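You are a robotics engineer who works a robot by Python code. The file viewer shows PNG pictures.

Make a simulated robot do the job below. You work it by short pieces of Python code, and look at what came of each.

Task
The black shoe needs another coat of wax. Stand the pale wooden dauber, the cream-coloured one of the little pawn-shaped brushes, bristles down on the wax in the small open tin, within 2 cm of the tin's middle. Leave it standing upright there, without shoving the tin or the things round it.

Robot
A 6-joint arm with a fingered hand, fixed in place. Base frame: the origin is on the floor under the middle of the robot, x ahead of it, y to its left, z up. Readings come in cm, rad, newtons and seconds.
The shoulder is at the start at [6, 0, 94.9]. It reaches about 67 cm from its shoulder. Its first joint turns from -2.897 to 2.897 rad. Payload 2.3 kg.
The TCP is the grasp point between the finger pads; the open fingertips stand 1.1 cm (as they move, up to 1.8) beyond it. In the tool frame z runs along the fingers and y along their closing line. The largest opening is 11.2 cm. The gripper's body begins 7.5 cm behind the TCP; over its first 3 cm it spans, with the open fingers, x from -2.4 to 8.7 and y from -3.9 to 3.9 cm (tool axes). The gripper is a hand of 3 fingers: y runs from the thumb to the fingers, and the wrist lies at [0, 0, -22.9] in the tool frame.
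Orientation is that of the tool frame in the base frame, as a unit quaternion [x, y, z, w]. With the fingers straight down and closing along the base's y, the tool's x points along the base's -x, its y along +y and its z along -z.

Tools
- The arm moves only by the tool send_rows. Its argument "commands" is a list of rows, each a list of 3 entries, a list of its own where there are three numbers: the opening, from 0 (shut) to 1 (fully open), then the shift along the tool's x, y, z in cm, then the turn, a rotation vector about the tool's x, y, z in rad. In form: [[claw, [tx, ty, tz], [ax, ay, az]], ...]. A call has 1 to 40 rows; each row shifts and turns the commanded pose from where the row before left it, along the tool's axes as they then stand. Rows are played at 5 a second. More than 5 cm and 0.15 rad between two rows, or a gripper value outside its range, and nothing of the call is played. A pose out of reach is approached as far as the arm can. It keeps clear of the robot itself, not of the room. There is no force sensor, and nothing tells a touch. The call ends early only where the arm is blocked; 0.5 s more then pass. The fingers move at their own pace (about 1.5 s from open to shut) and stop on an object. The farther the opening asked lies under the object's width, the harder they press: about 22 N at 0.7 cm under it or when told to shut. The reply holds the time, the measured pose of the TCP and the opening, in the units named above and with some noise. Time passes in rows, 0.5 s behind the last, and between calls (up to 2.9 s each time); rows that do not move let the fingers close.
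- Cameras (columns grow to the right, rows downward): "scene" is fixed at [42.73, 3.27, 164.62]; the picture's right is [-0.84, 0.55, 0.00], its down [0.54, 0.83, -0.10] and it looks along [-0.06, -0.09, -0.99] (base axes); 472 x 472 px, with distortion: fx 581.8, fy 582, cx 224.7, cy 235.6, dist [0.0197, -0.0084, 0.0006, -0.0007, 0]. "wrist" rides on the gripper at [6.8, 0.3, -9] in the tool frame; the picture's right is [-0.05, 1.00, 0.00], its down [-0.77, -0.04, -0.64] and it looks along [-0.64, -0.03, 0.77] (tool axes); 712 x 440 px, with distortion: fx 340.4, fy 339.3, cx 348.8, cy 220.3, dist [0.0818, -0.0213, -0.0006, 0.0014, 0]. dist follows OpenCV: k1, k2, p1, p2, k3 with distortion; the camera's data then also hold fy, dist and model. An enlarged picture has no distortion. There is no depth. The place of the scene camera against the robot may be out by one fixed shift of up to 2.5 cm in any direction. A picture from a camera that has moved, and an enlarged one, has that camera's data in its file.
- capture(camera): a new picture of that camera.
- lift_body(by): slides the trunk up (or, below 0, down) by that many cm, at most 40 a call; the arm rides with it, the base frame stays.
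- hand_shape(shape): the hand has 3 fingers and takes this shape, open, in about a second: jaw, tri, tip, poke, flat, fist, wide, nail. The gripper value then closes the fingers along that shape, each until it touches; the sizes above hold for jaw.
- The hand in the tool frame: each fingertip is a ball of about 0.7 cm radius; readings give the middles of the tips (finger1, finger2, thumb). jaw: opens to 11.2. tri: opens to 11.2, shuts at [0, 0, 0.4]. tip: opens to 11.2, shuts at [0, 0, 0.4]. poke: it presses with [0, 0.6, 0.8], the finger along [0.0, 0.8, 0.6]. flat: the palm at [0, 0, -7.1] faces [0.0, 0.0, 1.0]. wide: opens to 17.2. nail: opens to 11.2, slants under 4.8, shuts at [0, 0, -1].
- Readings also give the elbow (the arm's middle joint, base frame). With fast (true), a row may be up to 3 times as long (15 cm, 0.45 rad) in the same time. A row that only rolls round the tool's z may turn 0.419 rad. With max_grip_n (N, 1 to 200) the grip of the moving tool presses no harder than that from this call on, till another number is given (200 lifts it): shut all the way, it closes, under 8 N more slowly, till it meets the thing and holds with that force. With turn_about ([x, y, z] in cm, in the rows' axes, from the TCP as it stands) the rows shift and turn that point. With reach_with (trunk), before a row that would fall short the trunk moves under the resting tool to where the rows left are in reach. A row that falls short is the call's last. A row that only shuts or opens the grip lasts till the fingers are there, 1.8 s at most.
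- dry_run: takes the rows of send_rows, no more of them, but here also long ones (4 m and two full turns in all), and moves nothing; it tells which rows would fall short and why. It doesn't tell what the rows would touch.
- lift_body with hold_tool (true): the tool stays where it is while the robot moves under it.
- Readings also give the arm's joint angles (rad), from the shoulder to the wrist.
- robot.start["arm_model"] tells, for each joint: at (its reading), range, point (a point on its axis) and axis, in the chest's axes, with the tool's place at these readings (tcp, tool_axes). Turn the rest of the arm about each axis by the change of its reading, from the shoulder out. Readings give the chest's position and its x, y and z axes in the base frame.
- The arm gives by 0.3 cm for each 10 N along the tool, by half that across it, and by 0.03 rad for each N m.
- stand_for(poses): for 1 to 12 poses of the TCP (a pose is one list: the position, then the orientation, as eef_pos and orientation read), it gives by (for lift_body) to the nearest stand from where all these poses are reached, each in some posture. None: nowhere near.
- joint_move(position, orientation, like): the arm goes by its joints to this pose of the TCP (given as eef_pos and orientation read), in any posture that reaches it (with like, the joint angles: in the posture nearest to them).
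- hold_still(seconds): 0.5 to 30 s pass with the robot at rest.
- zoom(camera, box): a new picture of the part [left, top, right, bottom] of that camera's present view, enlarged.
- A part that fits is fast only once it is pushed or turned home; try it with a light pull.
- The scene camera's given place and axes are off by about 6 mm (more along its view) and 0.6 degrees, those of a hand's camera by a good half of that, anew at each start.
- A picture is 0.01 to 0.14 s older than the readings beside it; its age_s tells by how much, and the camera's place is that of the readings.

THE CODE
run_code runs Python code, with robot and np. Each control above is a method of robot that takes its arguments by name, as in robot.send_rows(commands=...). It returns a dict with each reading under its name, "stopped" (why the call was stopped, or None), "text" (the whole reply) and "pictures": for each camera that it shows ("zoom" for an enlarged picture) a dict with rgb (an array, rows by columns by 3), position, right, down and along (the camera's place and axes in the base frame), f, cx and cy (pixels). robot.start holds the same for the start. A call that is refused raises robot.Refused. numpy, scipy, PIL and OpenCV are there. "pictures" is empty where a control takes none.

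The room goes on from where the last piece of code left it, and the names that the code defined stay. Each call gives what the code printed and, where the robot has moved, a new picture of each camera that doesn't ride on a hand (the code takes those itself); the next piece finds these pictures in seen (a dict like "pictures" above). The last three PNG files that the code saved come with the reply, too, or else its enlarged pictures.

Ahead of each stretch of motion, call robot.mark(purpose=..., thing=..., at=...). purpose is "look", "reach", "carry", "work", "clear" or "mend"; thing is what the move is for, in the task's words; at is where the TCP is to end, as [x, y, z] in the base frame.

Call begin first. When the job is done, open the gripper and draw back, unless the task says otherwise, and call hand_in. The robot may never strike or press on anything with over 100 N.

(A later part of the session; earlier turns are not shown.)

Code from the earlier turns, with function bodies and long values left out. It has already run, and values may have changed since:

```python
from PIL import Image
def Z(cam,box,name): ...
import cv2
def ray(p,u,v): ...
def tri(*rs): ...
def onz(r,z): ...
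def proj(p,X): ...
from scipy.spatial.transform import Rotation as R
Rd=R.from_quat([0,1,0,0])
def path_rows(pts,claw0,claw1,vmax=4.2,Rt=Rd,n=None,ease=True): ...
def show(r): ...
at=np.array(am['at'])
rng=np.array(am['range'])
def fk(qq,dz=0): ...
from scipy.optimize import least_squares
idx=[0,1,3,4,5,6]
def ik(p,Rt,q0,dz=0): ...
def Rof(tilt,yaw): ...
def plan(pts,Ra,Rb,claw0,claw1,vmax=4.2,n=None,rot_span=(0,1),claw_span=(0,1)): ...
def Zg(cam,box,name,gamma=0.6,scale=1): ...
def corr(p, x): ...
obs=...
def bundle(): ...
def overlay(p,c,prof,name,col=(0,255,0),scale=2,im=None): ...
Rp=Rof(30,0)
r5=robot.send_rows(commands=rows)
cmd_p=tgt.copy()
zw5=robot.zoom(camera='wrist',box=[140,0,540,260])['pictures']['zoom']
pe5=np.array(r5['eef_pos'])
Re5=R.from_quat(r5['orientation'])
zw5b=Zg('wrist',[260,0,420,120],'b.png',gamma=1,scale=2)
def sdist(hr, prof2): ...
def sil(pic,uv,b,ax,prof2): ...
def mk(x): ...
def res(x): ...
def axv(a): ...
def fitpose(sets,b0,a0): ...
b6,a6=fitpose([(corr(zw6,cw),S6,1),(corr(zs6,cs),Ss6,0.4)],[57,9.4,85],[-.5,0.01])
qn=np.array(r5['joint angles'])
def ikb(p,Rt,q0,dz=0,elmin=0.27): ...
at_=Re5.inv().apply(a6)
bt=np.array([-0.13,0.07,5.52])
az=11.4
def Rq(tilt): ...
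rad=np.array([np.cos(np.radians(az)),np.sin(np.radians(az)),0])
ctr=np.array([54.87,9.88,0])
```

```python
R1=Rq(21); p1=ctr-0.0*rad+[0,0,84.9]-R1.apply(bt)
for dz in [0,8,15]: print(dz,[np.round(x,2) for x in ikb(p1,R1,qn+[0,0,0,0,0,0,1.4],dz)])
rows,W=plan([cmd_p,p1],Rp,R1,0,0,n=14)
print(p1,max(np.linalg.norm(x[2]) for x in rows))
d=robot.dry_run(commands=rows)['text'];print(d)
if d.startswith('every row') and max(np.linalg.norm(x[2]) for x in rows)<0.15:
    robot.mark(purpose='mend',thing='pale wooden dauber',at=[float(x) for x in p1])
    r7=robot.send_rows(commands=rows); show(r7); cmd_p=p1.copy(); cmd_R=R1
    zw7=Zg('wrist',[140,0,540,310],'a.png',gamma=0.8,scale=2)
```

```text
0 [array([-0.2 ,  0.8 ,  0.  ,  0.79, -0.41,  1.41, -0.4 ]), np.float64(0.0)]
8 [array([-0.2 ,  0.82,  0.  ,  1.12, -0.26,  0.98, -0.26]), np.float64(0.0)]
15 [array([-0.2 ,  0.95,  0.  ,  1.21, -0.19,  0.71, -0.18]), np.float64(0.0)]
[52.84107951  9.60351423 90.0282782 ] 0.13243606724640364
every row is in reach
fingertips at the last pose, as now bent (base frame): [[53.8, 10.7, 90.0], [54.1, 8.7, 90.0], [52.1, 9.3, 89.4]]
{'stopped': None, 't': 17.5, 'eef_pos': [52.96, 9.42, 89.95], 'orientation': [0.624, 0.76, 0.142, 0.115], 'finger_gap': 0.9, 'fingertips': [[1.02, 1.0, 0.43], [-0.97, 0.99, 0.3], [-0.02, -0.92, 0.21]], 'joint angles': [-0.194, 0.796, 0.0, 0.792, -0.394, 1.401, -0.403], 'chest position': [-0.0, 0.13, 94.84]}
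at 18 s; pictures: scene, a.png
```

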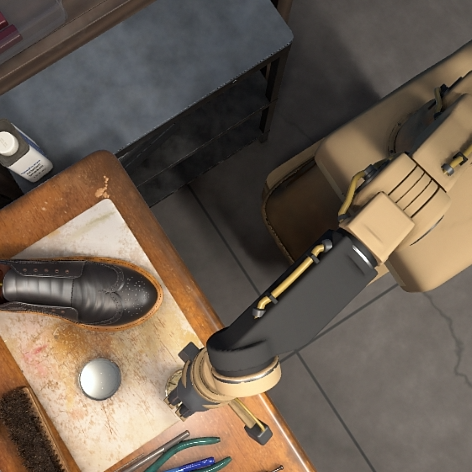

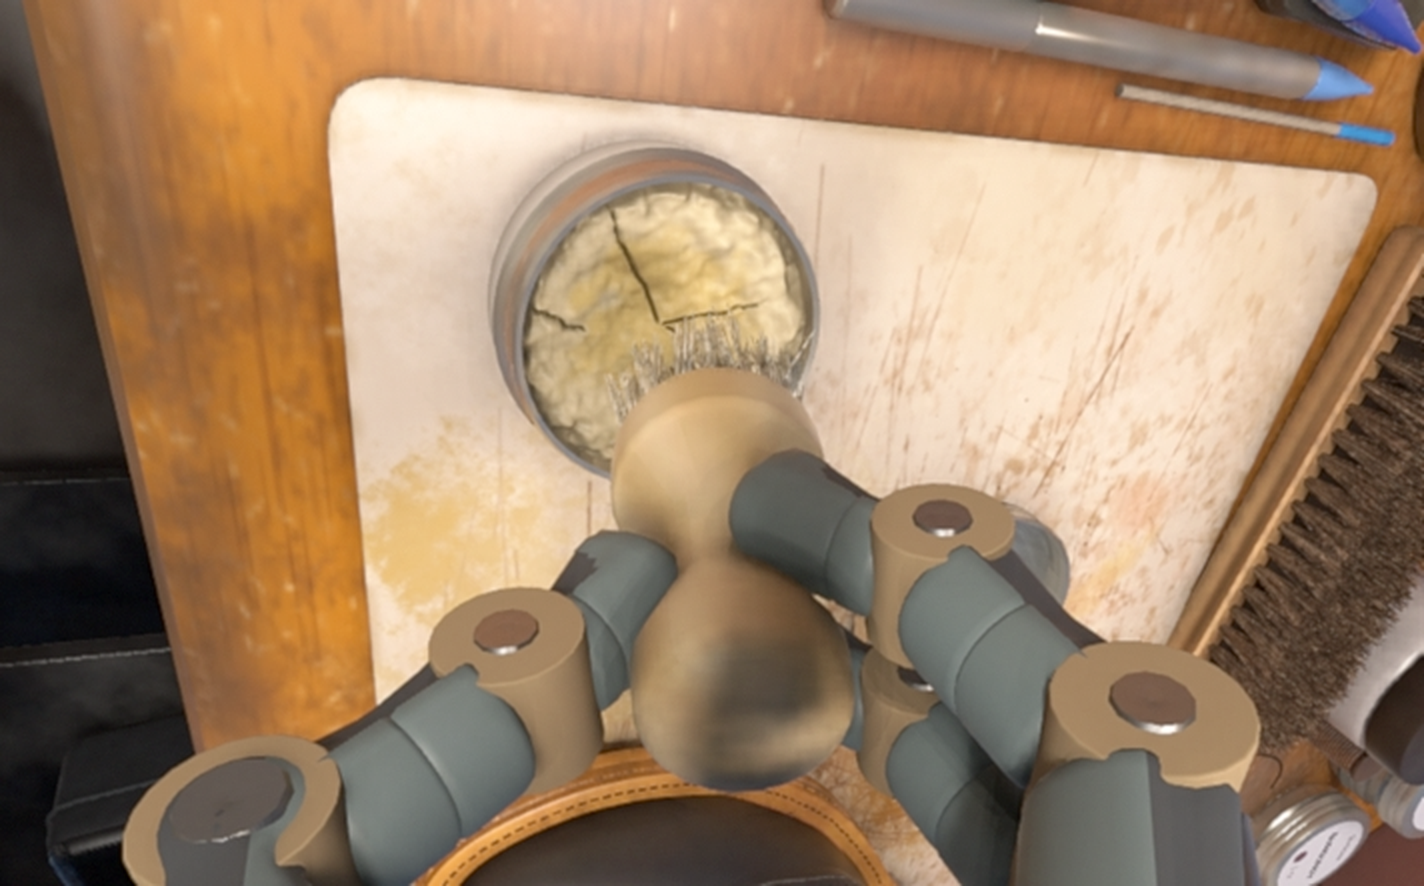

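```python
robot.mark(purpose='mend',thing='pale wooden dauber',at=[float(x) for x in p1])
r8=robot.lift_body(by=15,hold_tool=True); show(r8)
zw8=Zg('wrist',[200,40,500,290],'a.png',gamma=0.8,scale=2)
zs8=Zg('scene',[145,345,224,424],'c.png',gamma=0.8,scale=2)
```

```text
{'stopped': None, 't': 20.4, 'eef_pos': [52.82, 9.62, 89.92], 'orientation': [0.623, 0.761, 0.142, 0.115], 'finger_gap': 0.84, 'fingertips': [[1.02, 1.0, 0.43], [-0.96, 0.91, 0.31], [-0.03, -0.81, 0.25]], 'joint angles': [-0.195, 0.958, 0.0, 1.21, -0.176, 0.705, -0.187], 'chest position': [0.05, 0.23, 109.98]}
at 20 s; pictures: scene, a.png, c.png
```

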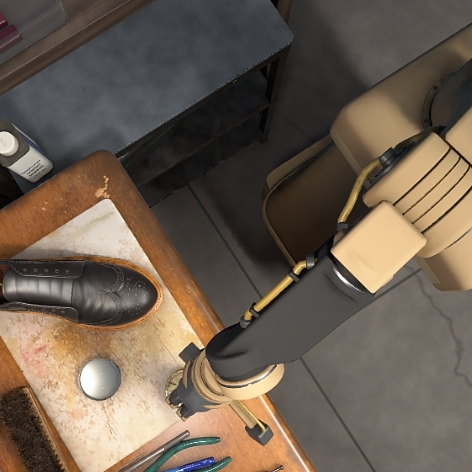

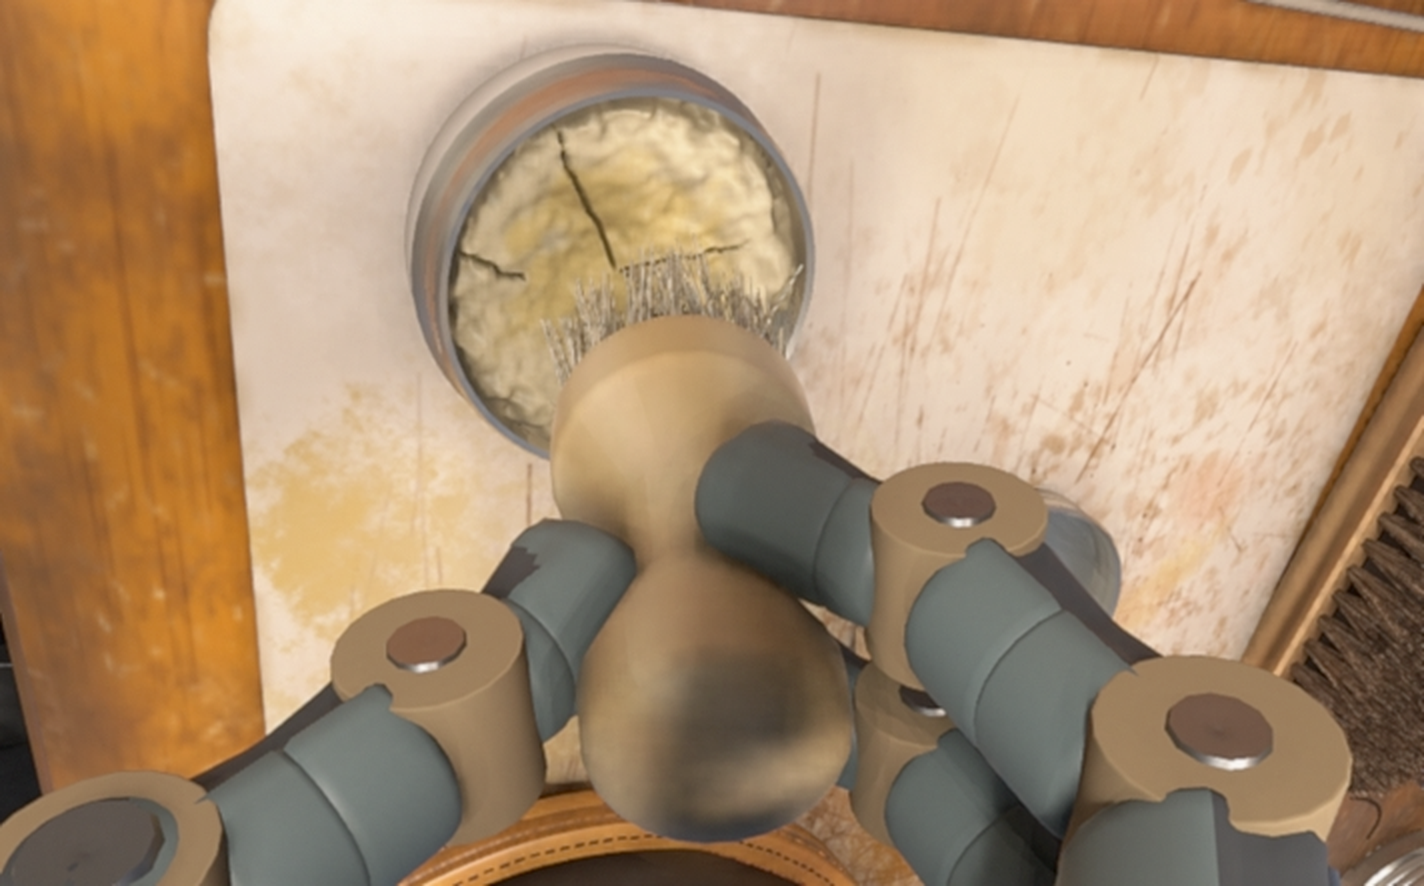

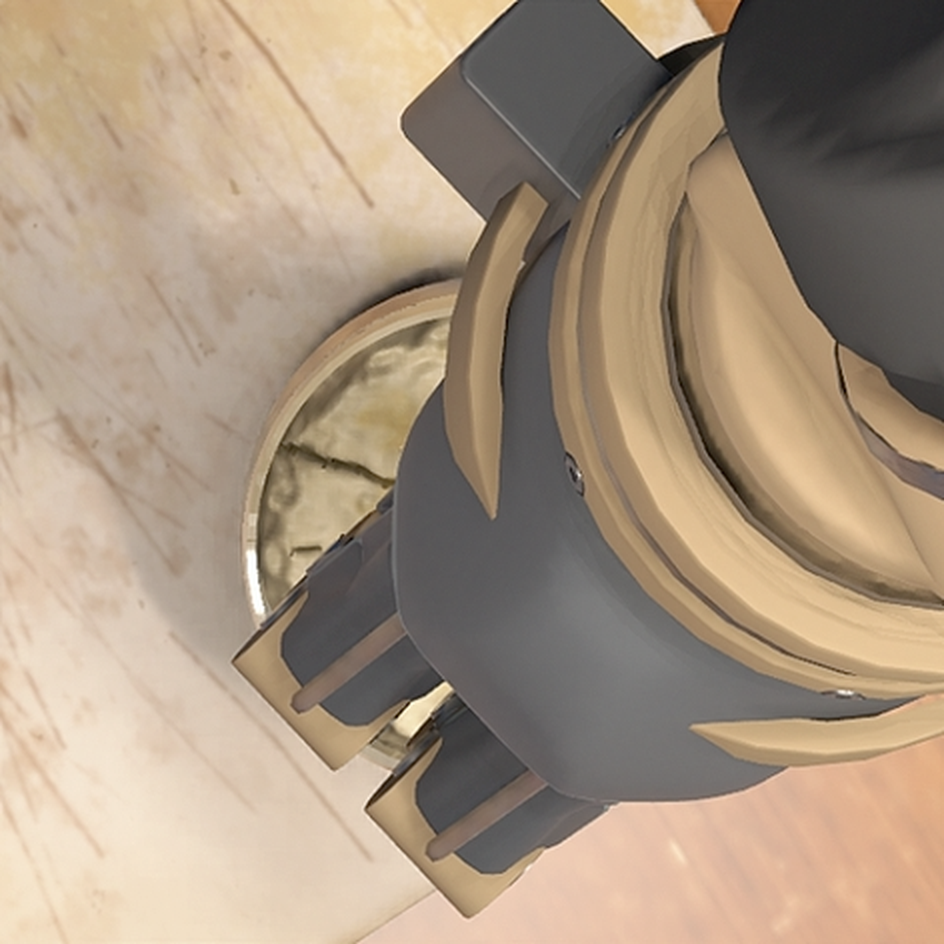

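```python
obs['crack']+= [('w',zw5b,770/2,362/2,3),('w',zw8,615/2,271/2,2)]
obs['crack2']+= [('w',zw5b,754/2,174/2,3),('w',zw8,525/2,276/2,2)]
obs['crack3']+= [('w',zw5b,884/2,654/2,4),('w',zw8,747/2,242/2,3)]
obs['crack4']+= [('w',zw5b,635/2,422/2,3)]
obs['crack5']+= [('w',zw5b,598/2,688/2,5)]
obs['scratch']+= [('w',zw5,406/2,35/2,3),('w',zw8,530/2,464/2,3)]
cw,cs,P=bundle()
pe8=np.array(r8['eef_pos']);Re8=R.from_quat(r8['orientation'])
S8=[(577,700),(592,775),(640,822),(705,841),(780,827),(830,785),(852,715),(843,648),(803,606),(598,625),(630,583),(550,455),(560,390),(605,338),(690,315),(760,338),(795,378),(812,425),(563,510)]
b8,a8=fitpose([(corr(zw8,cw),S8,1)],[54.8,9.9,84.8],[-.27,-0.05])
bt=Re8.inv().apply(b8-pe8); at_=Re8.inv().apply(a8); print(bt.round(2),at_.round(3))
overlay(corr(zw8,cw),P['rim'],[(P['rim'][2],2.8),(P['rim'][2],2.6)],'a.png');
```

```text
w [ 0.488 -0.307  0.12   0.004 -0.    -0.006] s [-1.005e+00 -7.640e-01 -3.490e-01  1.000e-03 -3.000e-03 -8.000e-03] chi2 27.139732414145634 72
chipA [ 48.76 -22.62  80.05] [0.11 0.1  0.17]
chipB [ 48.66 -22.14  80.04] [0.12 0.1  0.19]
chipC [ 49.93 -19.76  80.02] [0.12 0.1  0.19]
crack [54.81  9.88 81.99] [0.1  0.06 0.17]
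rim [54.86  9.84 82.71] [0.12 0.08 0.25]
knob [ 50.11 -21.13  86.4 ] [0.13 0.11 0.18]
body [ 50.01 -21.09  82.45] [0.13 0.12 0.2 ]
lid [64.4   2.08 81.25] [0.27 0.17 0.35]
crack2 [53.4   9.87 82.31] [0.09 0.05 0.17]
crack3 [56.57 10.47 82.36] [0.11 0.06 0.17]
scratch [54.15  6.04 80.53] [0.1  0.07 0.19]
crack4 [55.08  9.13 82.08] [0.1  0.06 0.17]
crack5 [56.77  8.77 82.37] [0.1  0.06 0.17]
crack6 [53.64 11.69 82.61] [0.12 0.07 0.2 ]
[ 0.  -0.2  0.2  0.3  0.4  0.1 -0.3 -0.1 -0.1  0.2 -0.2  0.2  0.1 -0.1
 -0.1 -0.2 -0.1  0.4 -0.4 -0.5 -0.   0.2  0.3 -0.1 -0.1  0.2 -0.6 -0.3
  0.1  0.2  0.3 -0.4  0.   0.1 -0.2 -0.1 -0.2  0.6 -1.   0.5 -0.1 -0.5
  0.1 -0.1  0.2 -0.2 -0.1  0.3 -0.  -0.2  0.2  0.1  0.   0.2 -0.   0.1
 -0.8  0.2  0.4 -0.3 -0.   0.3 -0.2 -0.3  0.5 -0.1  0.2  0.8 -0.1 -0.2
 -0.3 -0.2  0.1  0.1  0.  -0.1 -0.1 -0.  -0.2  0.2 -0.  -0.3  0.3  0.6
  0.2 -0.5 -0.5  0.2  0.   0.1 -0.1 -0.  -0.1 -0.  -0.6 -1.1  0.7  0.1
  0.9  0.2  0.6 -0.5 -0.7  0.3  1.7  0.3  0.1 -0.6 -0.5 -0.7  0.3  0.7
 -0.4 -0.3]
fit [54.66  9.78 84.81] [-0.276 -0.043  0.96 ] lean [-16.   -2.5] rms 0.019
[-0.22 -0.12  5.43] [ 0.014  0.085 -0.996]
at 20 s; pictures: a.png
```

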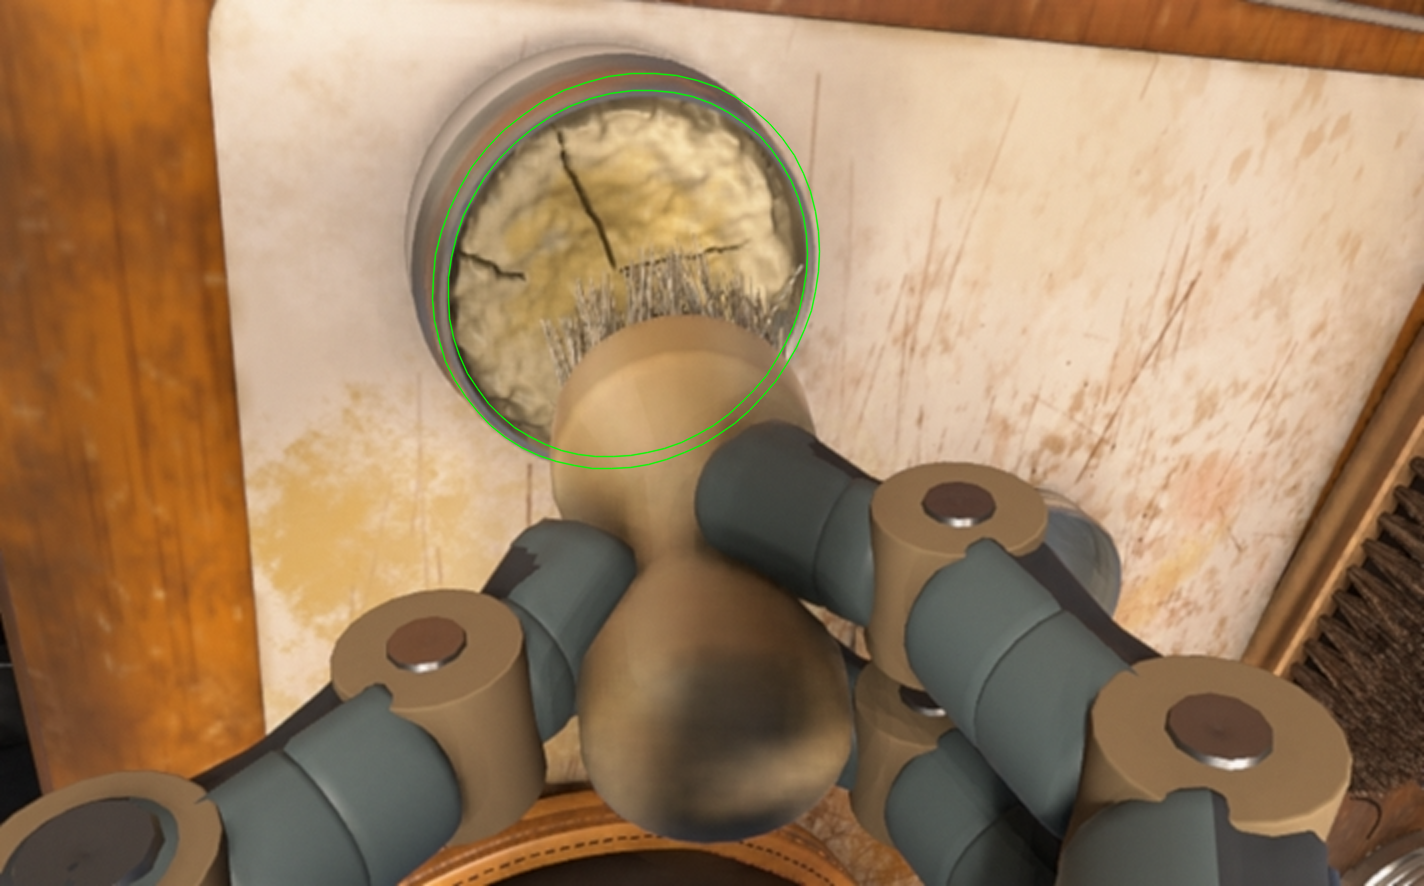

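```python
ctr=np.array([54.84,9.86,0])
bt=np.array([-0.19,-0.1,5.47])
R2=Rq(11.5); p2=ctr-0.1*rad+[0,0,82.65]-R2.apply(bt)
p2h=p2+[0,0,0.9]
print(p2,ikb(p2,R2,r8['joint angles'],15.1),np.degrees(np.arccos(R2.apply(at_)[2])))
rows,W=plan([cmd_p,p2h],R1,R2,0,0,n=6)
for dzz in [0.35,0.3,0.17,0.08]: rows.append([0.0,[float(x) for x in R2.inv().apply([0,0,-dzz])],[0,0,0]])
d=robot.dry_run(commands=rows+[[0.0,[float(x) for x in R2.inv().apply([0,0,-.5])],[0,0,0]]])['text'];print(d)
if d.startswith('every row'):
    robot.mark(purpose='carry',thing='pale wooden dauber',at=[float(x) for x in p2])
    r9=robot.send_rows(commands=rows); show(r9); cmd_p=p2.copy(); cmd_R=R2
    zw9=Zg('wrist',[200,40,500,290],'a.png',gamma=0.8,scale=2)
    pe9=np.array(r9['eef_pos']);Re9=R.from_quat(r9['orientation'])
    print(pe9+Re9.apply(bt),Re9.apply(at_))
    Image.fromarray(np.hstack([zw8['rgb'][:,230:480],zw9['rgb'][:,230:480]])).resize((1000,886),Image.LANCZOS).save('c.png')
```

```text
[53.73144971  9.83030097 88.03012493] (array([-0.20255877,  1.3261996 ,  0.        ,  0.48315292, -0.37820854,
        1.33475194, -0.37122622]), np.float64(1.65631075170697e-11)) 6.678377447566326
every row is in reach
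fingertips at the last pose, as now bent (base frame): [[54.6, 10.9, 87.3], [54.9, 8.9, 87.3], [53.0, 9.6, 87.1]]
{'stopped': None, 't': 22.6, 'eef_pos': [53.76, 9.73, 88.04], 'orientation': [0.631, 0.769, 0.077, 0.062], 'finger_gap': 0.84, 'fingertips': [[1.05, 0.95, 0.27], [-0.96, 0.91, 0.31], [-0.03, -0.81, 0.25]], 'joint angles': [-0.197, 1.321, 0.0, 0.496, -0.368, 1.325, -0.374], 'chest position': [0.06, 0.23, 109.98]}
[54.75485162  9.74448931 82.65696551] [-0.11309974 -0.00960939  0.99353717]
at 23 s; pictures: scene, a.png, c.png
```

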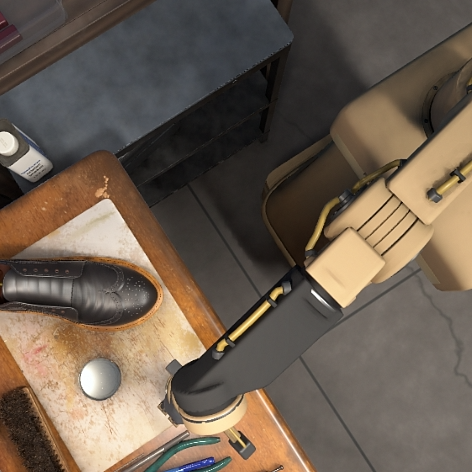

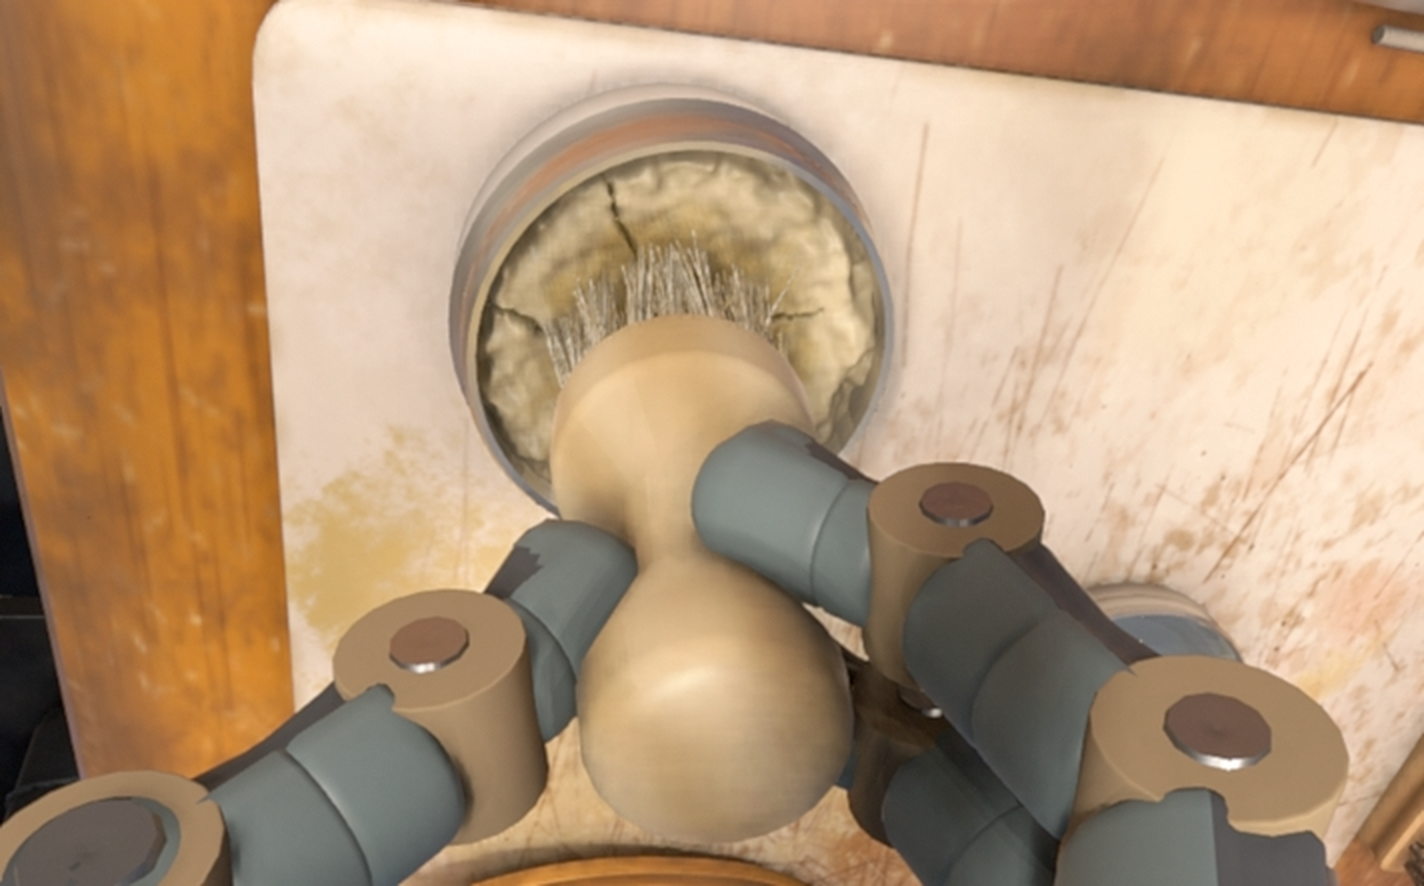

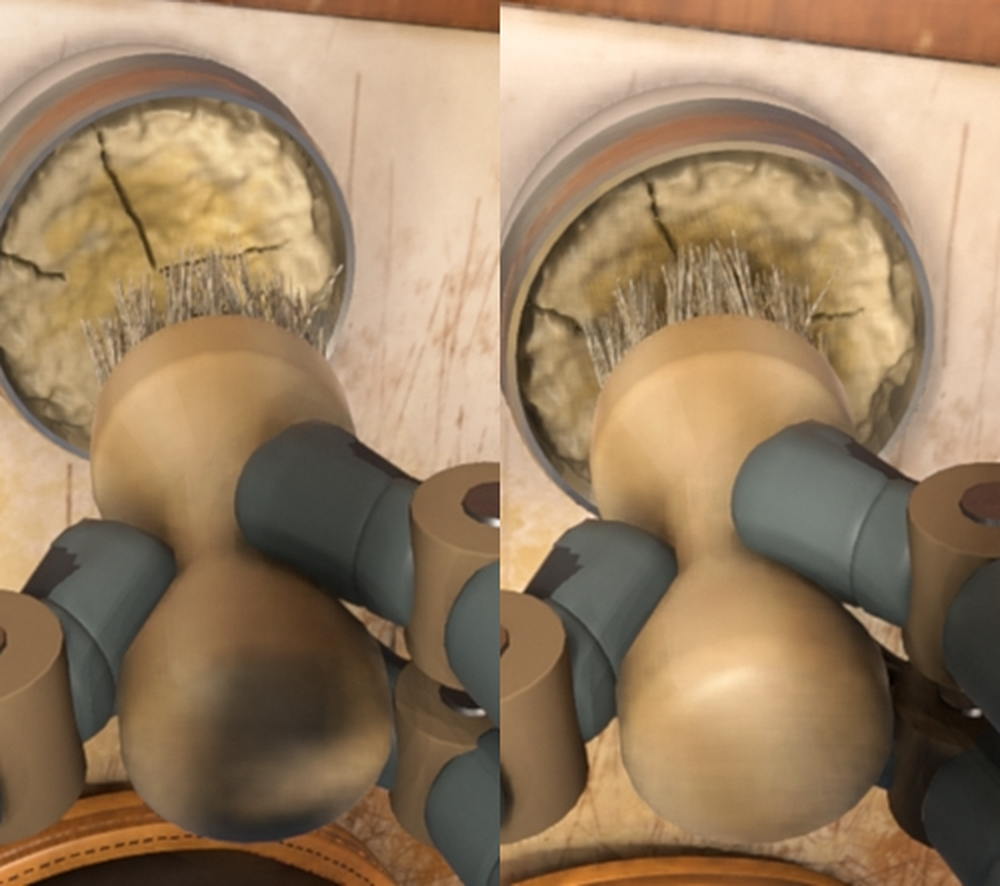

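```python
rows=[[0.0,[float(x) for x in R2.inv().apply([0,0,-dzz])],[0,0,0]] for dzz in [0.17,0.13]]
r10=robot.send_rows(commands=rows); show(r10); cmd_p=cmd_p+[0,0,-0.3]
zw10=Zg('wrist',[200,40,500,290],'a.png',gamma=0.8,scale=2)
pe10=np.array(r10['eef_pos']);Re10=R.from_quat(r10['orientation'])
print(pe10+Re10.apply(bt),Re10.apply(at_))
def shift(a,b,box):
    l,t,r_,bo=box
    A=cv2.cvtColor(a['rgb'],cv2.COLOR_RGB2GRAY).astype(np.float32);B=cv2.cvtColor(b['rgb'],cv2.COLOR_RGB2GRAY).astype(np.float32)
    m=cv2.matchTemplate(B[t-12:bo+12,l-12:r_+12],A[t:bo,l:r_],cv2.TM_CCOEFF_NORMED); y,x=np.unravel_index(m.argmax(),m.shape)
    f=lambda v,i: i+0.5*(v[i-1]-v[i+1])/(v[i-1]-2*v[i]+v[i+1]) if 0<i<len(v)-1 else i
    return round(f(m[y],x)-12,2),round(f(m[:,x],y)-12,2),round(float(m.max()),2)
print('body',shift(zw9,zw10,(295,150,385,200)),'knob',shift(zw9,zw10,(290,370,420,425)),'tin',shift(zw9,zw10,(280,45,400,95)))
Image.fromarray(np.hstack([zw9['rgb'][:,230:480],zw10['rgb'][:,230:480]])).resize((1000,886),Image.LANCZOS).save('c.png')
```

```text
{'stopped': None, 't': 23.2, 'eef_pos': [53.79, 9.68, 87.79], 'orientation': [0.63, 0.77, 0.078, 0.063], 'finger_gap': 0.84, 'fingertips': [[0.98, 0.88, 0.27], [-0.96, 0.91, 0.31], [-0.03, -0.81, 0.25]], 'joint angles': [-0.195, 1.326, 0.0, 0.501, -0.363, 1.311, -0.37], 'chest position': [0.06, 0.23, 109.98]}
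[54.80004413  9.69725652 82.40980362] [-0.11588513 -0.00992469  0.99321304]
body (np.float64(-0.11), np.float64(0.12), 0.98) knob (np.float64(-5.78), np.float64(4.87), 0.89) tin (np.float64(1.58), np.float64(3.05), 0.98)
at 23 s; pictures: scene, a.png, c.png
```

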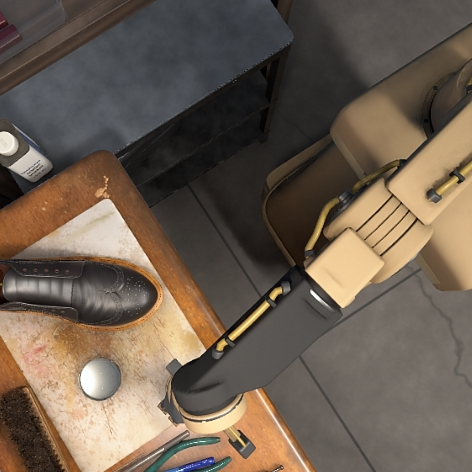

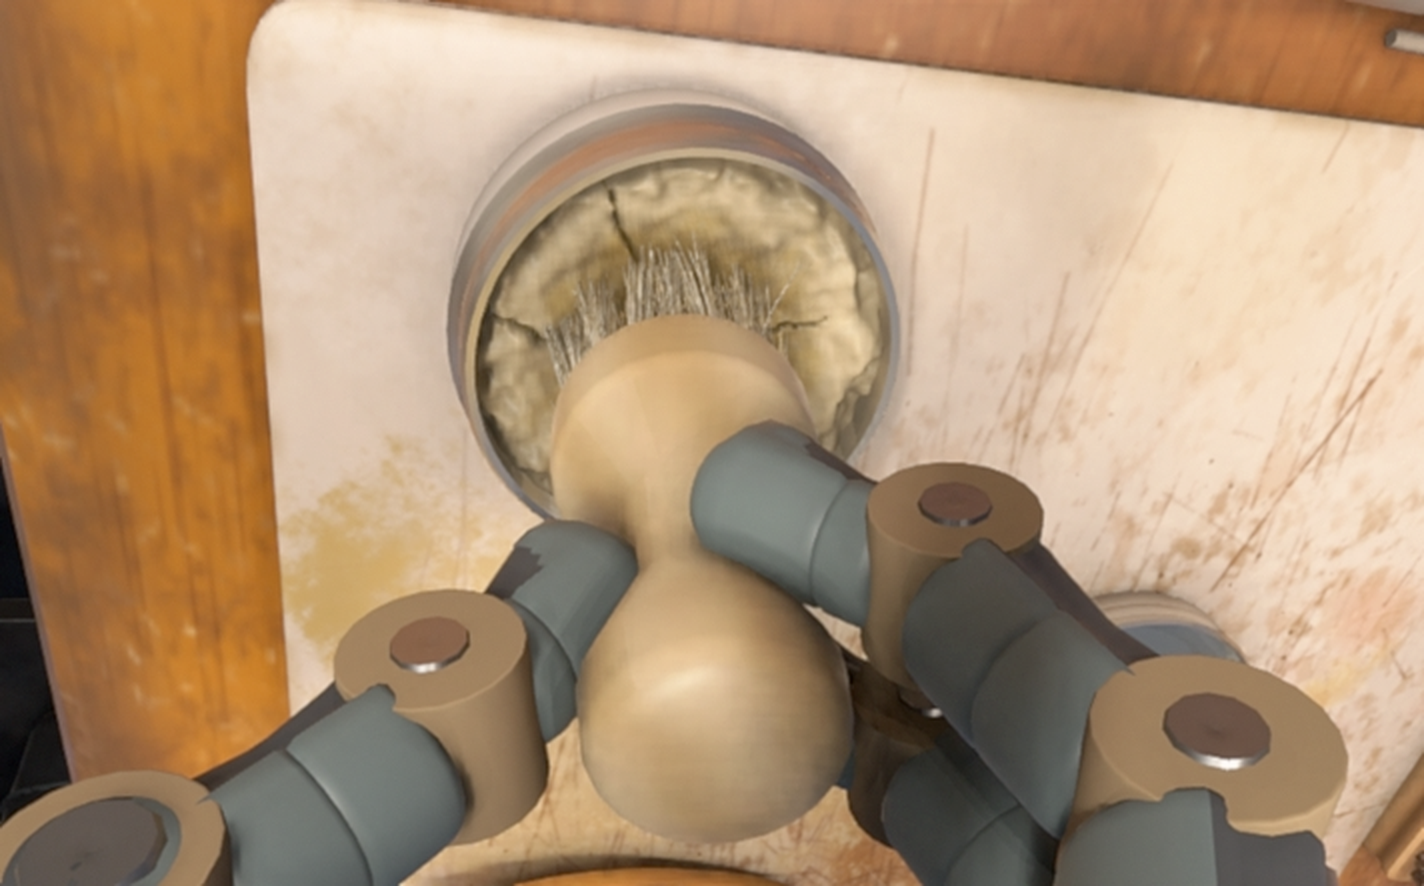

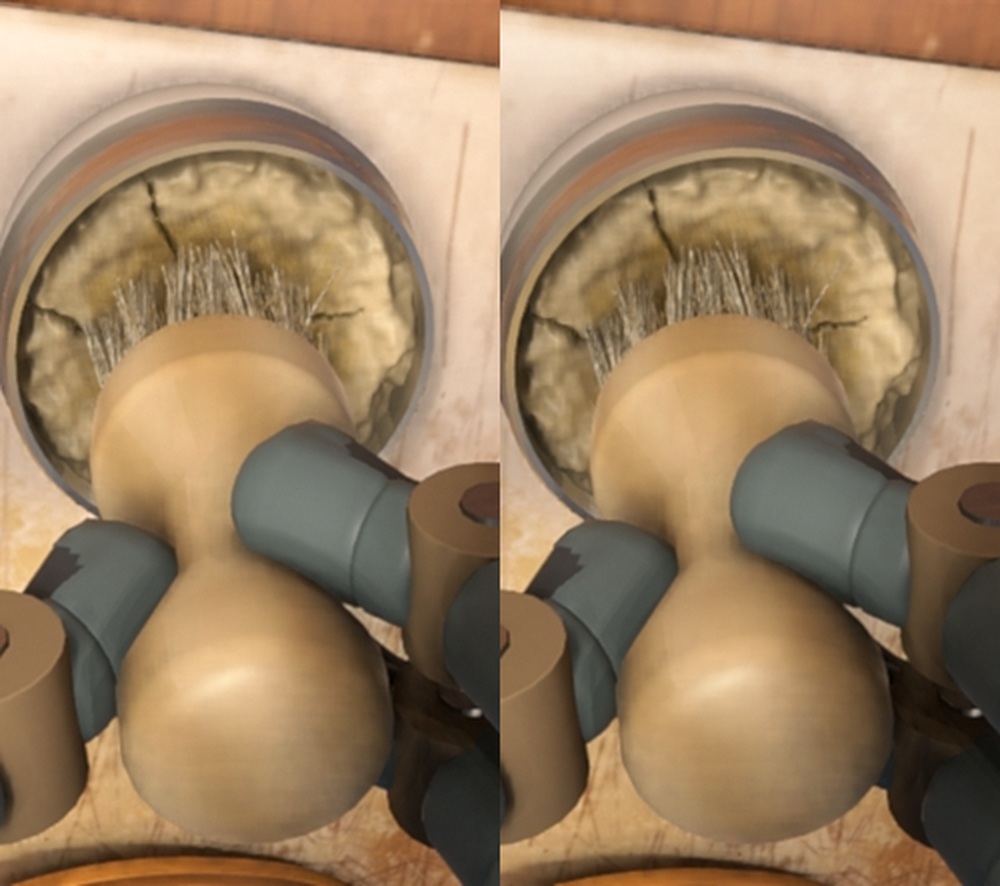

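```python
rows=[[0.0,[float(x) for x in R2.inv().apply([0,0,-dzz])],[0,0,0]] for dzz in [0.14,0.11]]
r11=robot.send_rows(commands=rows); show(r11); cmd_p=cmd_p+[0,0,-0.25]
zw11=Zg('wrist',[200,40,500,290],'a.png',gamma=0.8,scale=2)
pe11=np.array(r11['eef_pos']);Re11=R.from_quat(r11['orientation'])
print(cmd_p,pe11+Re11.apply(bt),Re11.apply(at_))
print('body',shift(zw10,zw11,(295,150,385,200)),'knob',shift(zw10,zw11,(300,290,410,385)),'tin',shift(zw10,zw11,(280,45,400,95)))
Image.fromarray(np.hstack([zw10['rgb'][:,230:480],zw11['rgb'][:,230:480]])).resize((1000,886),Image.LANCZOS).save('c.png')
```

```text
{'stopped': None, 't': 23.8, 'eef_pos': [53.73, 9.77, 87.57], 'orientation': [0.63, 0.77, 0.078, 0.063], 'finger_gap': 0.84, 'fingertips': [[0.98, 0.88, 0.27], [-0.96, 0.91, 0.31], [-0.03, -0.81, 0.25]], 'joint angles': [-0.195, 1.328, 0.0, 0.504, -0.361, 1.306, -0.368], 'chest position': [0.03, 0.23, 109.98]}
[53.73144971  9.83030097 87.48012493] [54.74004413  9.78725652 82.18980362] [-0.11588513 -0.00992469  0.99321304]
body (np.float64(0.18), np.float64(-0.07), 0.98) knob (np.float64(1.18), np.float64(1.01), 1.0) tin (np.float64(0.79), np.float64(0.86), 0.99)
at 24 s; pictures: scene, a.png, c.png
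```

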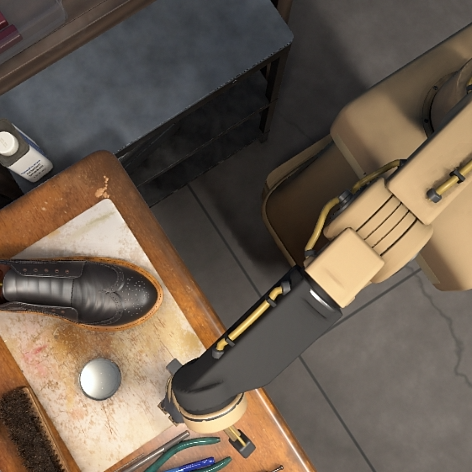

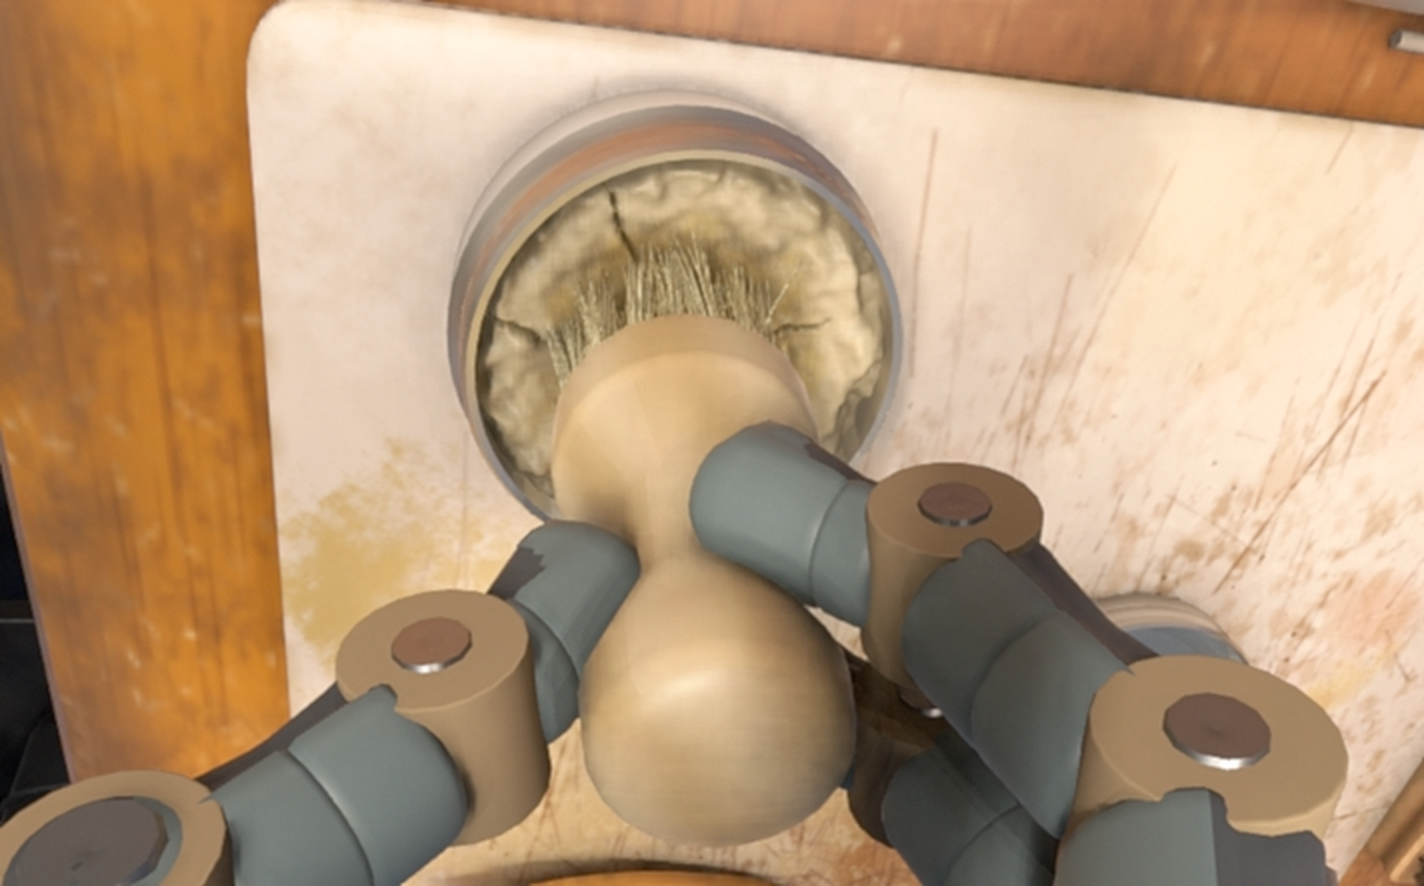

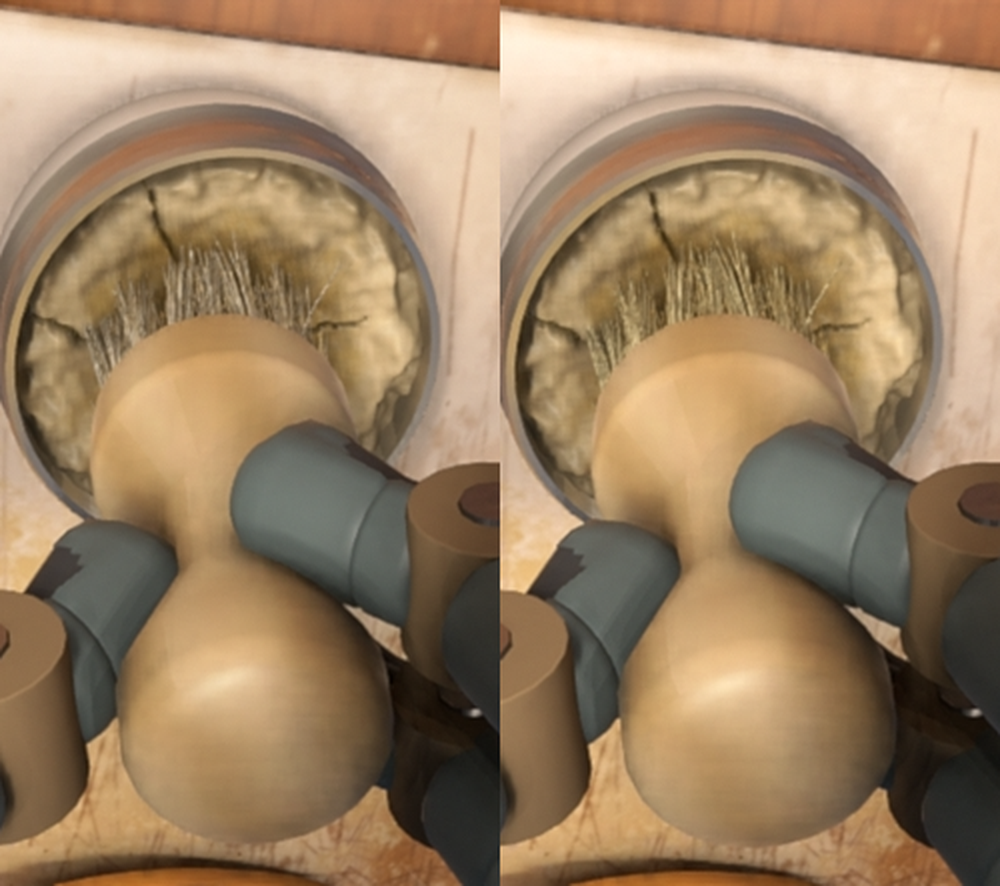

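```python
robot.mark(purpose='clear',thing='pale wooden dauber',at=[float(x) for x in cmd_p])
rows=[[cl,[0,0,0],[0,0,0]] for cl in [0.09,0.125,0.16,0.195,0.23,0.28,0.38,0.55]]
r12=robot.send_rows(commands=rows); show(r12)
zw12=Zg('wrist',[200,40,500,290],'a.png',gamma=0.8,scale=2)
```

```text
{'stopped': None, 't': 27.4, 'eef_pos': [53.75, 9.64, 87.49], 'orientation': [0.63, 0.77, 0.078, 0.062], 'finger_gap': 6.08, 'fingertips': [[0.96, 3.73, 0.53], [-0.94, 3.66, 0.5], [-0.01, -3.73, 0.29]], 'joint angles': [-0.195, 1.33, 0.0, 0.504, -0.361, 1.304, -0.368], 'chest position': [0.06, 0.23, 109.98]}
at 27 s; pictures: scene, a.png
```

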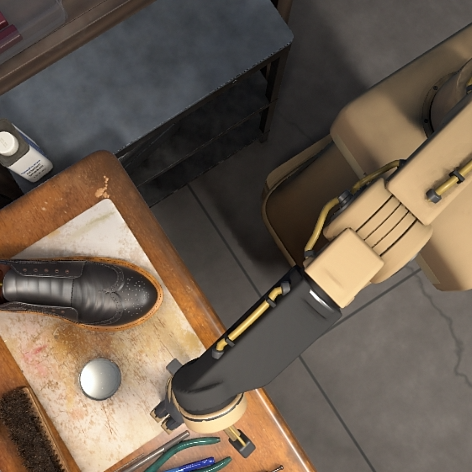

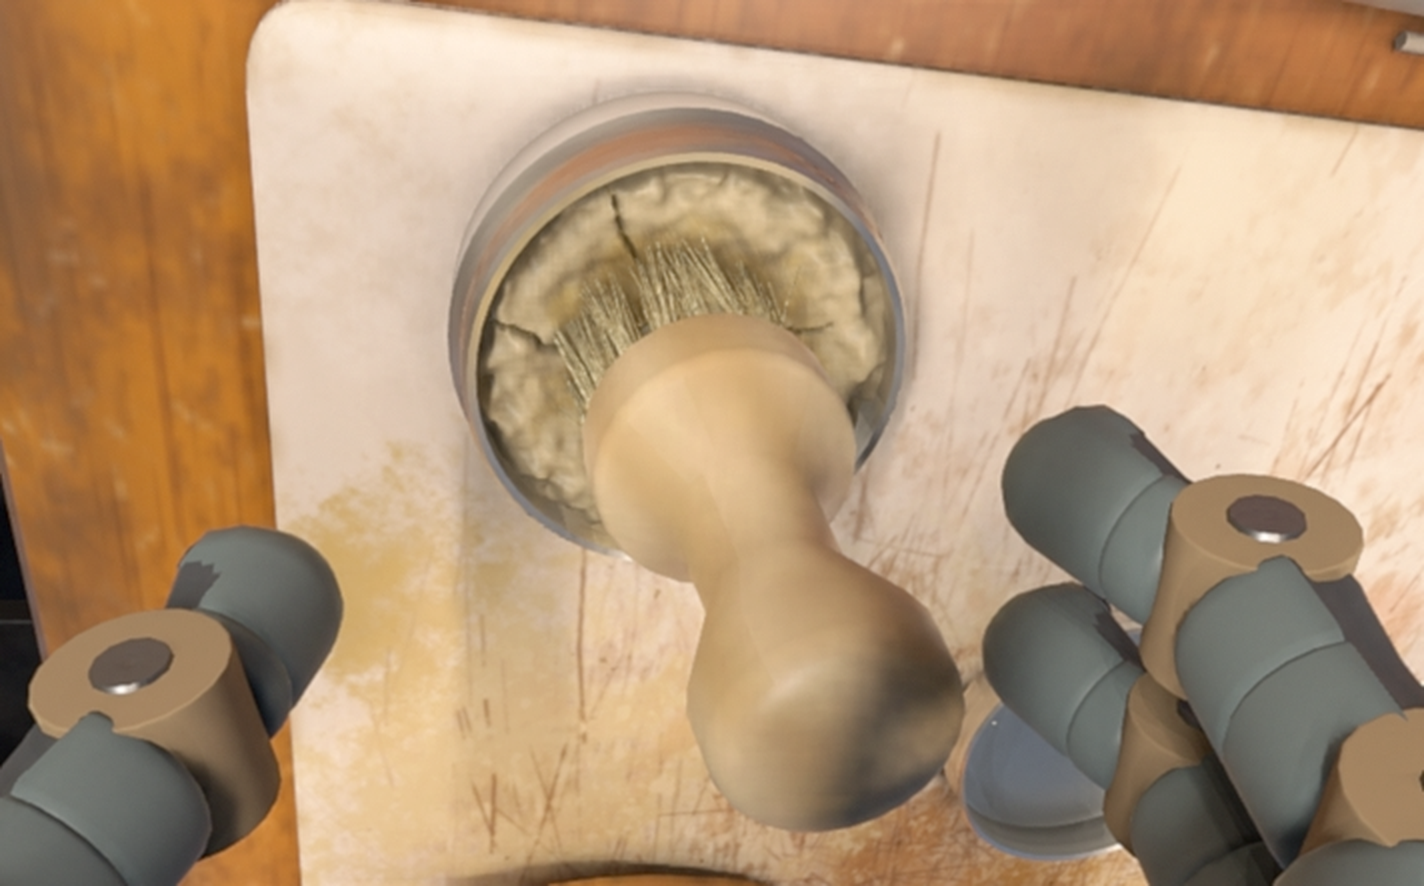

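```python
pe12=np.array(r12['eef_pos']);Re12=R.from_quat(r12['orientation'])
S12=[(687,700),(705,768),(755,815),(820,831),(890,810),(940,765),(963,705),(945,645),(900,590),(850,560),(705,615),(585,440),(597,380),(650,332),(730,313),(800,340),(845,400),(857,460),(610,535),(660,575)]
b12,a12=fitpose([(corr(zw12,cw),S12,1)],[54.8,9.8,82.2],[0.02,0.01])
print('knob in tool',Re12.inv().apply(b12+6.8*a12-pe12))
end=np.array([43.0,7.6,99.5])
rows,W=plan([cmd_p,cmd_p+[-0.25,-0.05,4.5],cmd_p+[-3.2,-0.6,9.0],end],R2,R2,0.55,1.0,vmax=3.2,claw_span=(0,0.08))
print(W.round(1),[round(x[0],2) for x in rows])
d=robot.dry_run(commands=rows)['text'];print(d)
if d.startswith('every row') and a12[2]>0.98:
    robot.mark(purpose='clear',thing='pale wooden dauber',at=[float(x) for x in end])
    r13=robot.send_rows(commands=rows); show(r13); cmd_p=end.copy()
    w13=robot.capture(camera='wrist')['pictures']['wrist']
    Image.fromarray(w13['rgb']).resize((1424,880),Image.LANCZOS).save('w13.png')
    zs13=Zg('scene',[145,349,225,429],'c.png',gamma=1,scale=2)
```

```text
fit [54.96  9.82 82.12] [ 0.008 -0.008  1.   ] lean [ 0.5 -0.4] rms 0.016
knob in tool [-0.11888254  1.52898542 -1.14689631]
[[53.7  9.8 87.5]
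 [53.7  9.8 88.2]
 [53.6  9.8 90.5]
 [53.   9.7 93.5]
 [51.1  9.3 95.9]
 [48.7  8.9 97.7]
 [45.9  8.3 98.9]
 [43.7  7.8 99.4]
 [43.   7.6 99.5]] [0.79, 1.0, 1.0, 1.0, 1.0, 1.0, 1.0, 1.0]
every row is in reach
fingertips at the last pose, as now bent (base frame): [[46.5, 9.2, 99.7], [46.9, 7.2, 99.7], [39.4, 6.8, 98.4]]
{'stopped': None, 't': 29.5, 'eef_pos': [42.97, 7.6, 99.45], 'orientation': [0.63, 0.77, 0.079, 0.063], 'finger_gap': 11.19, 'fingertips': [[1.01, 6.31, 0.48], [-0.98, 6.34, 0.46], [0.06, -6.31, 0.38]], 'joint angles': [-0.194, 0.468, 0.0, 1.585, -0.272, 1.035, -0.284], 'chest position': [0.02, 0.22, 109.98]}
at 29 s; pictures: scene, w13.png, c.png
```

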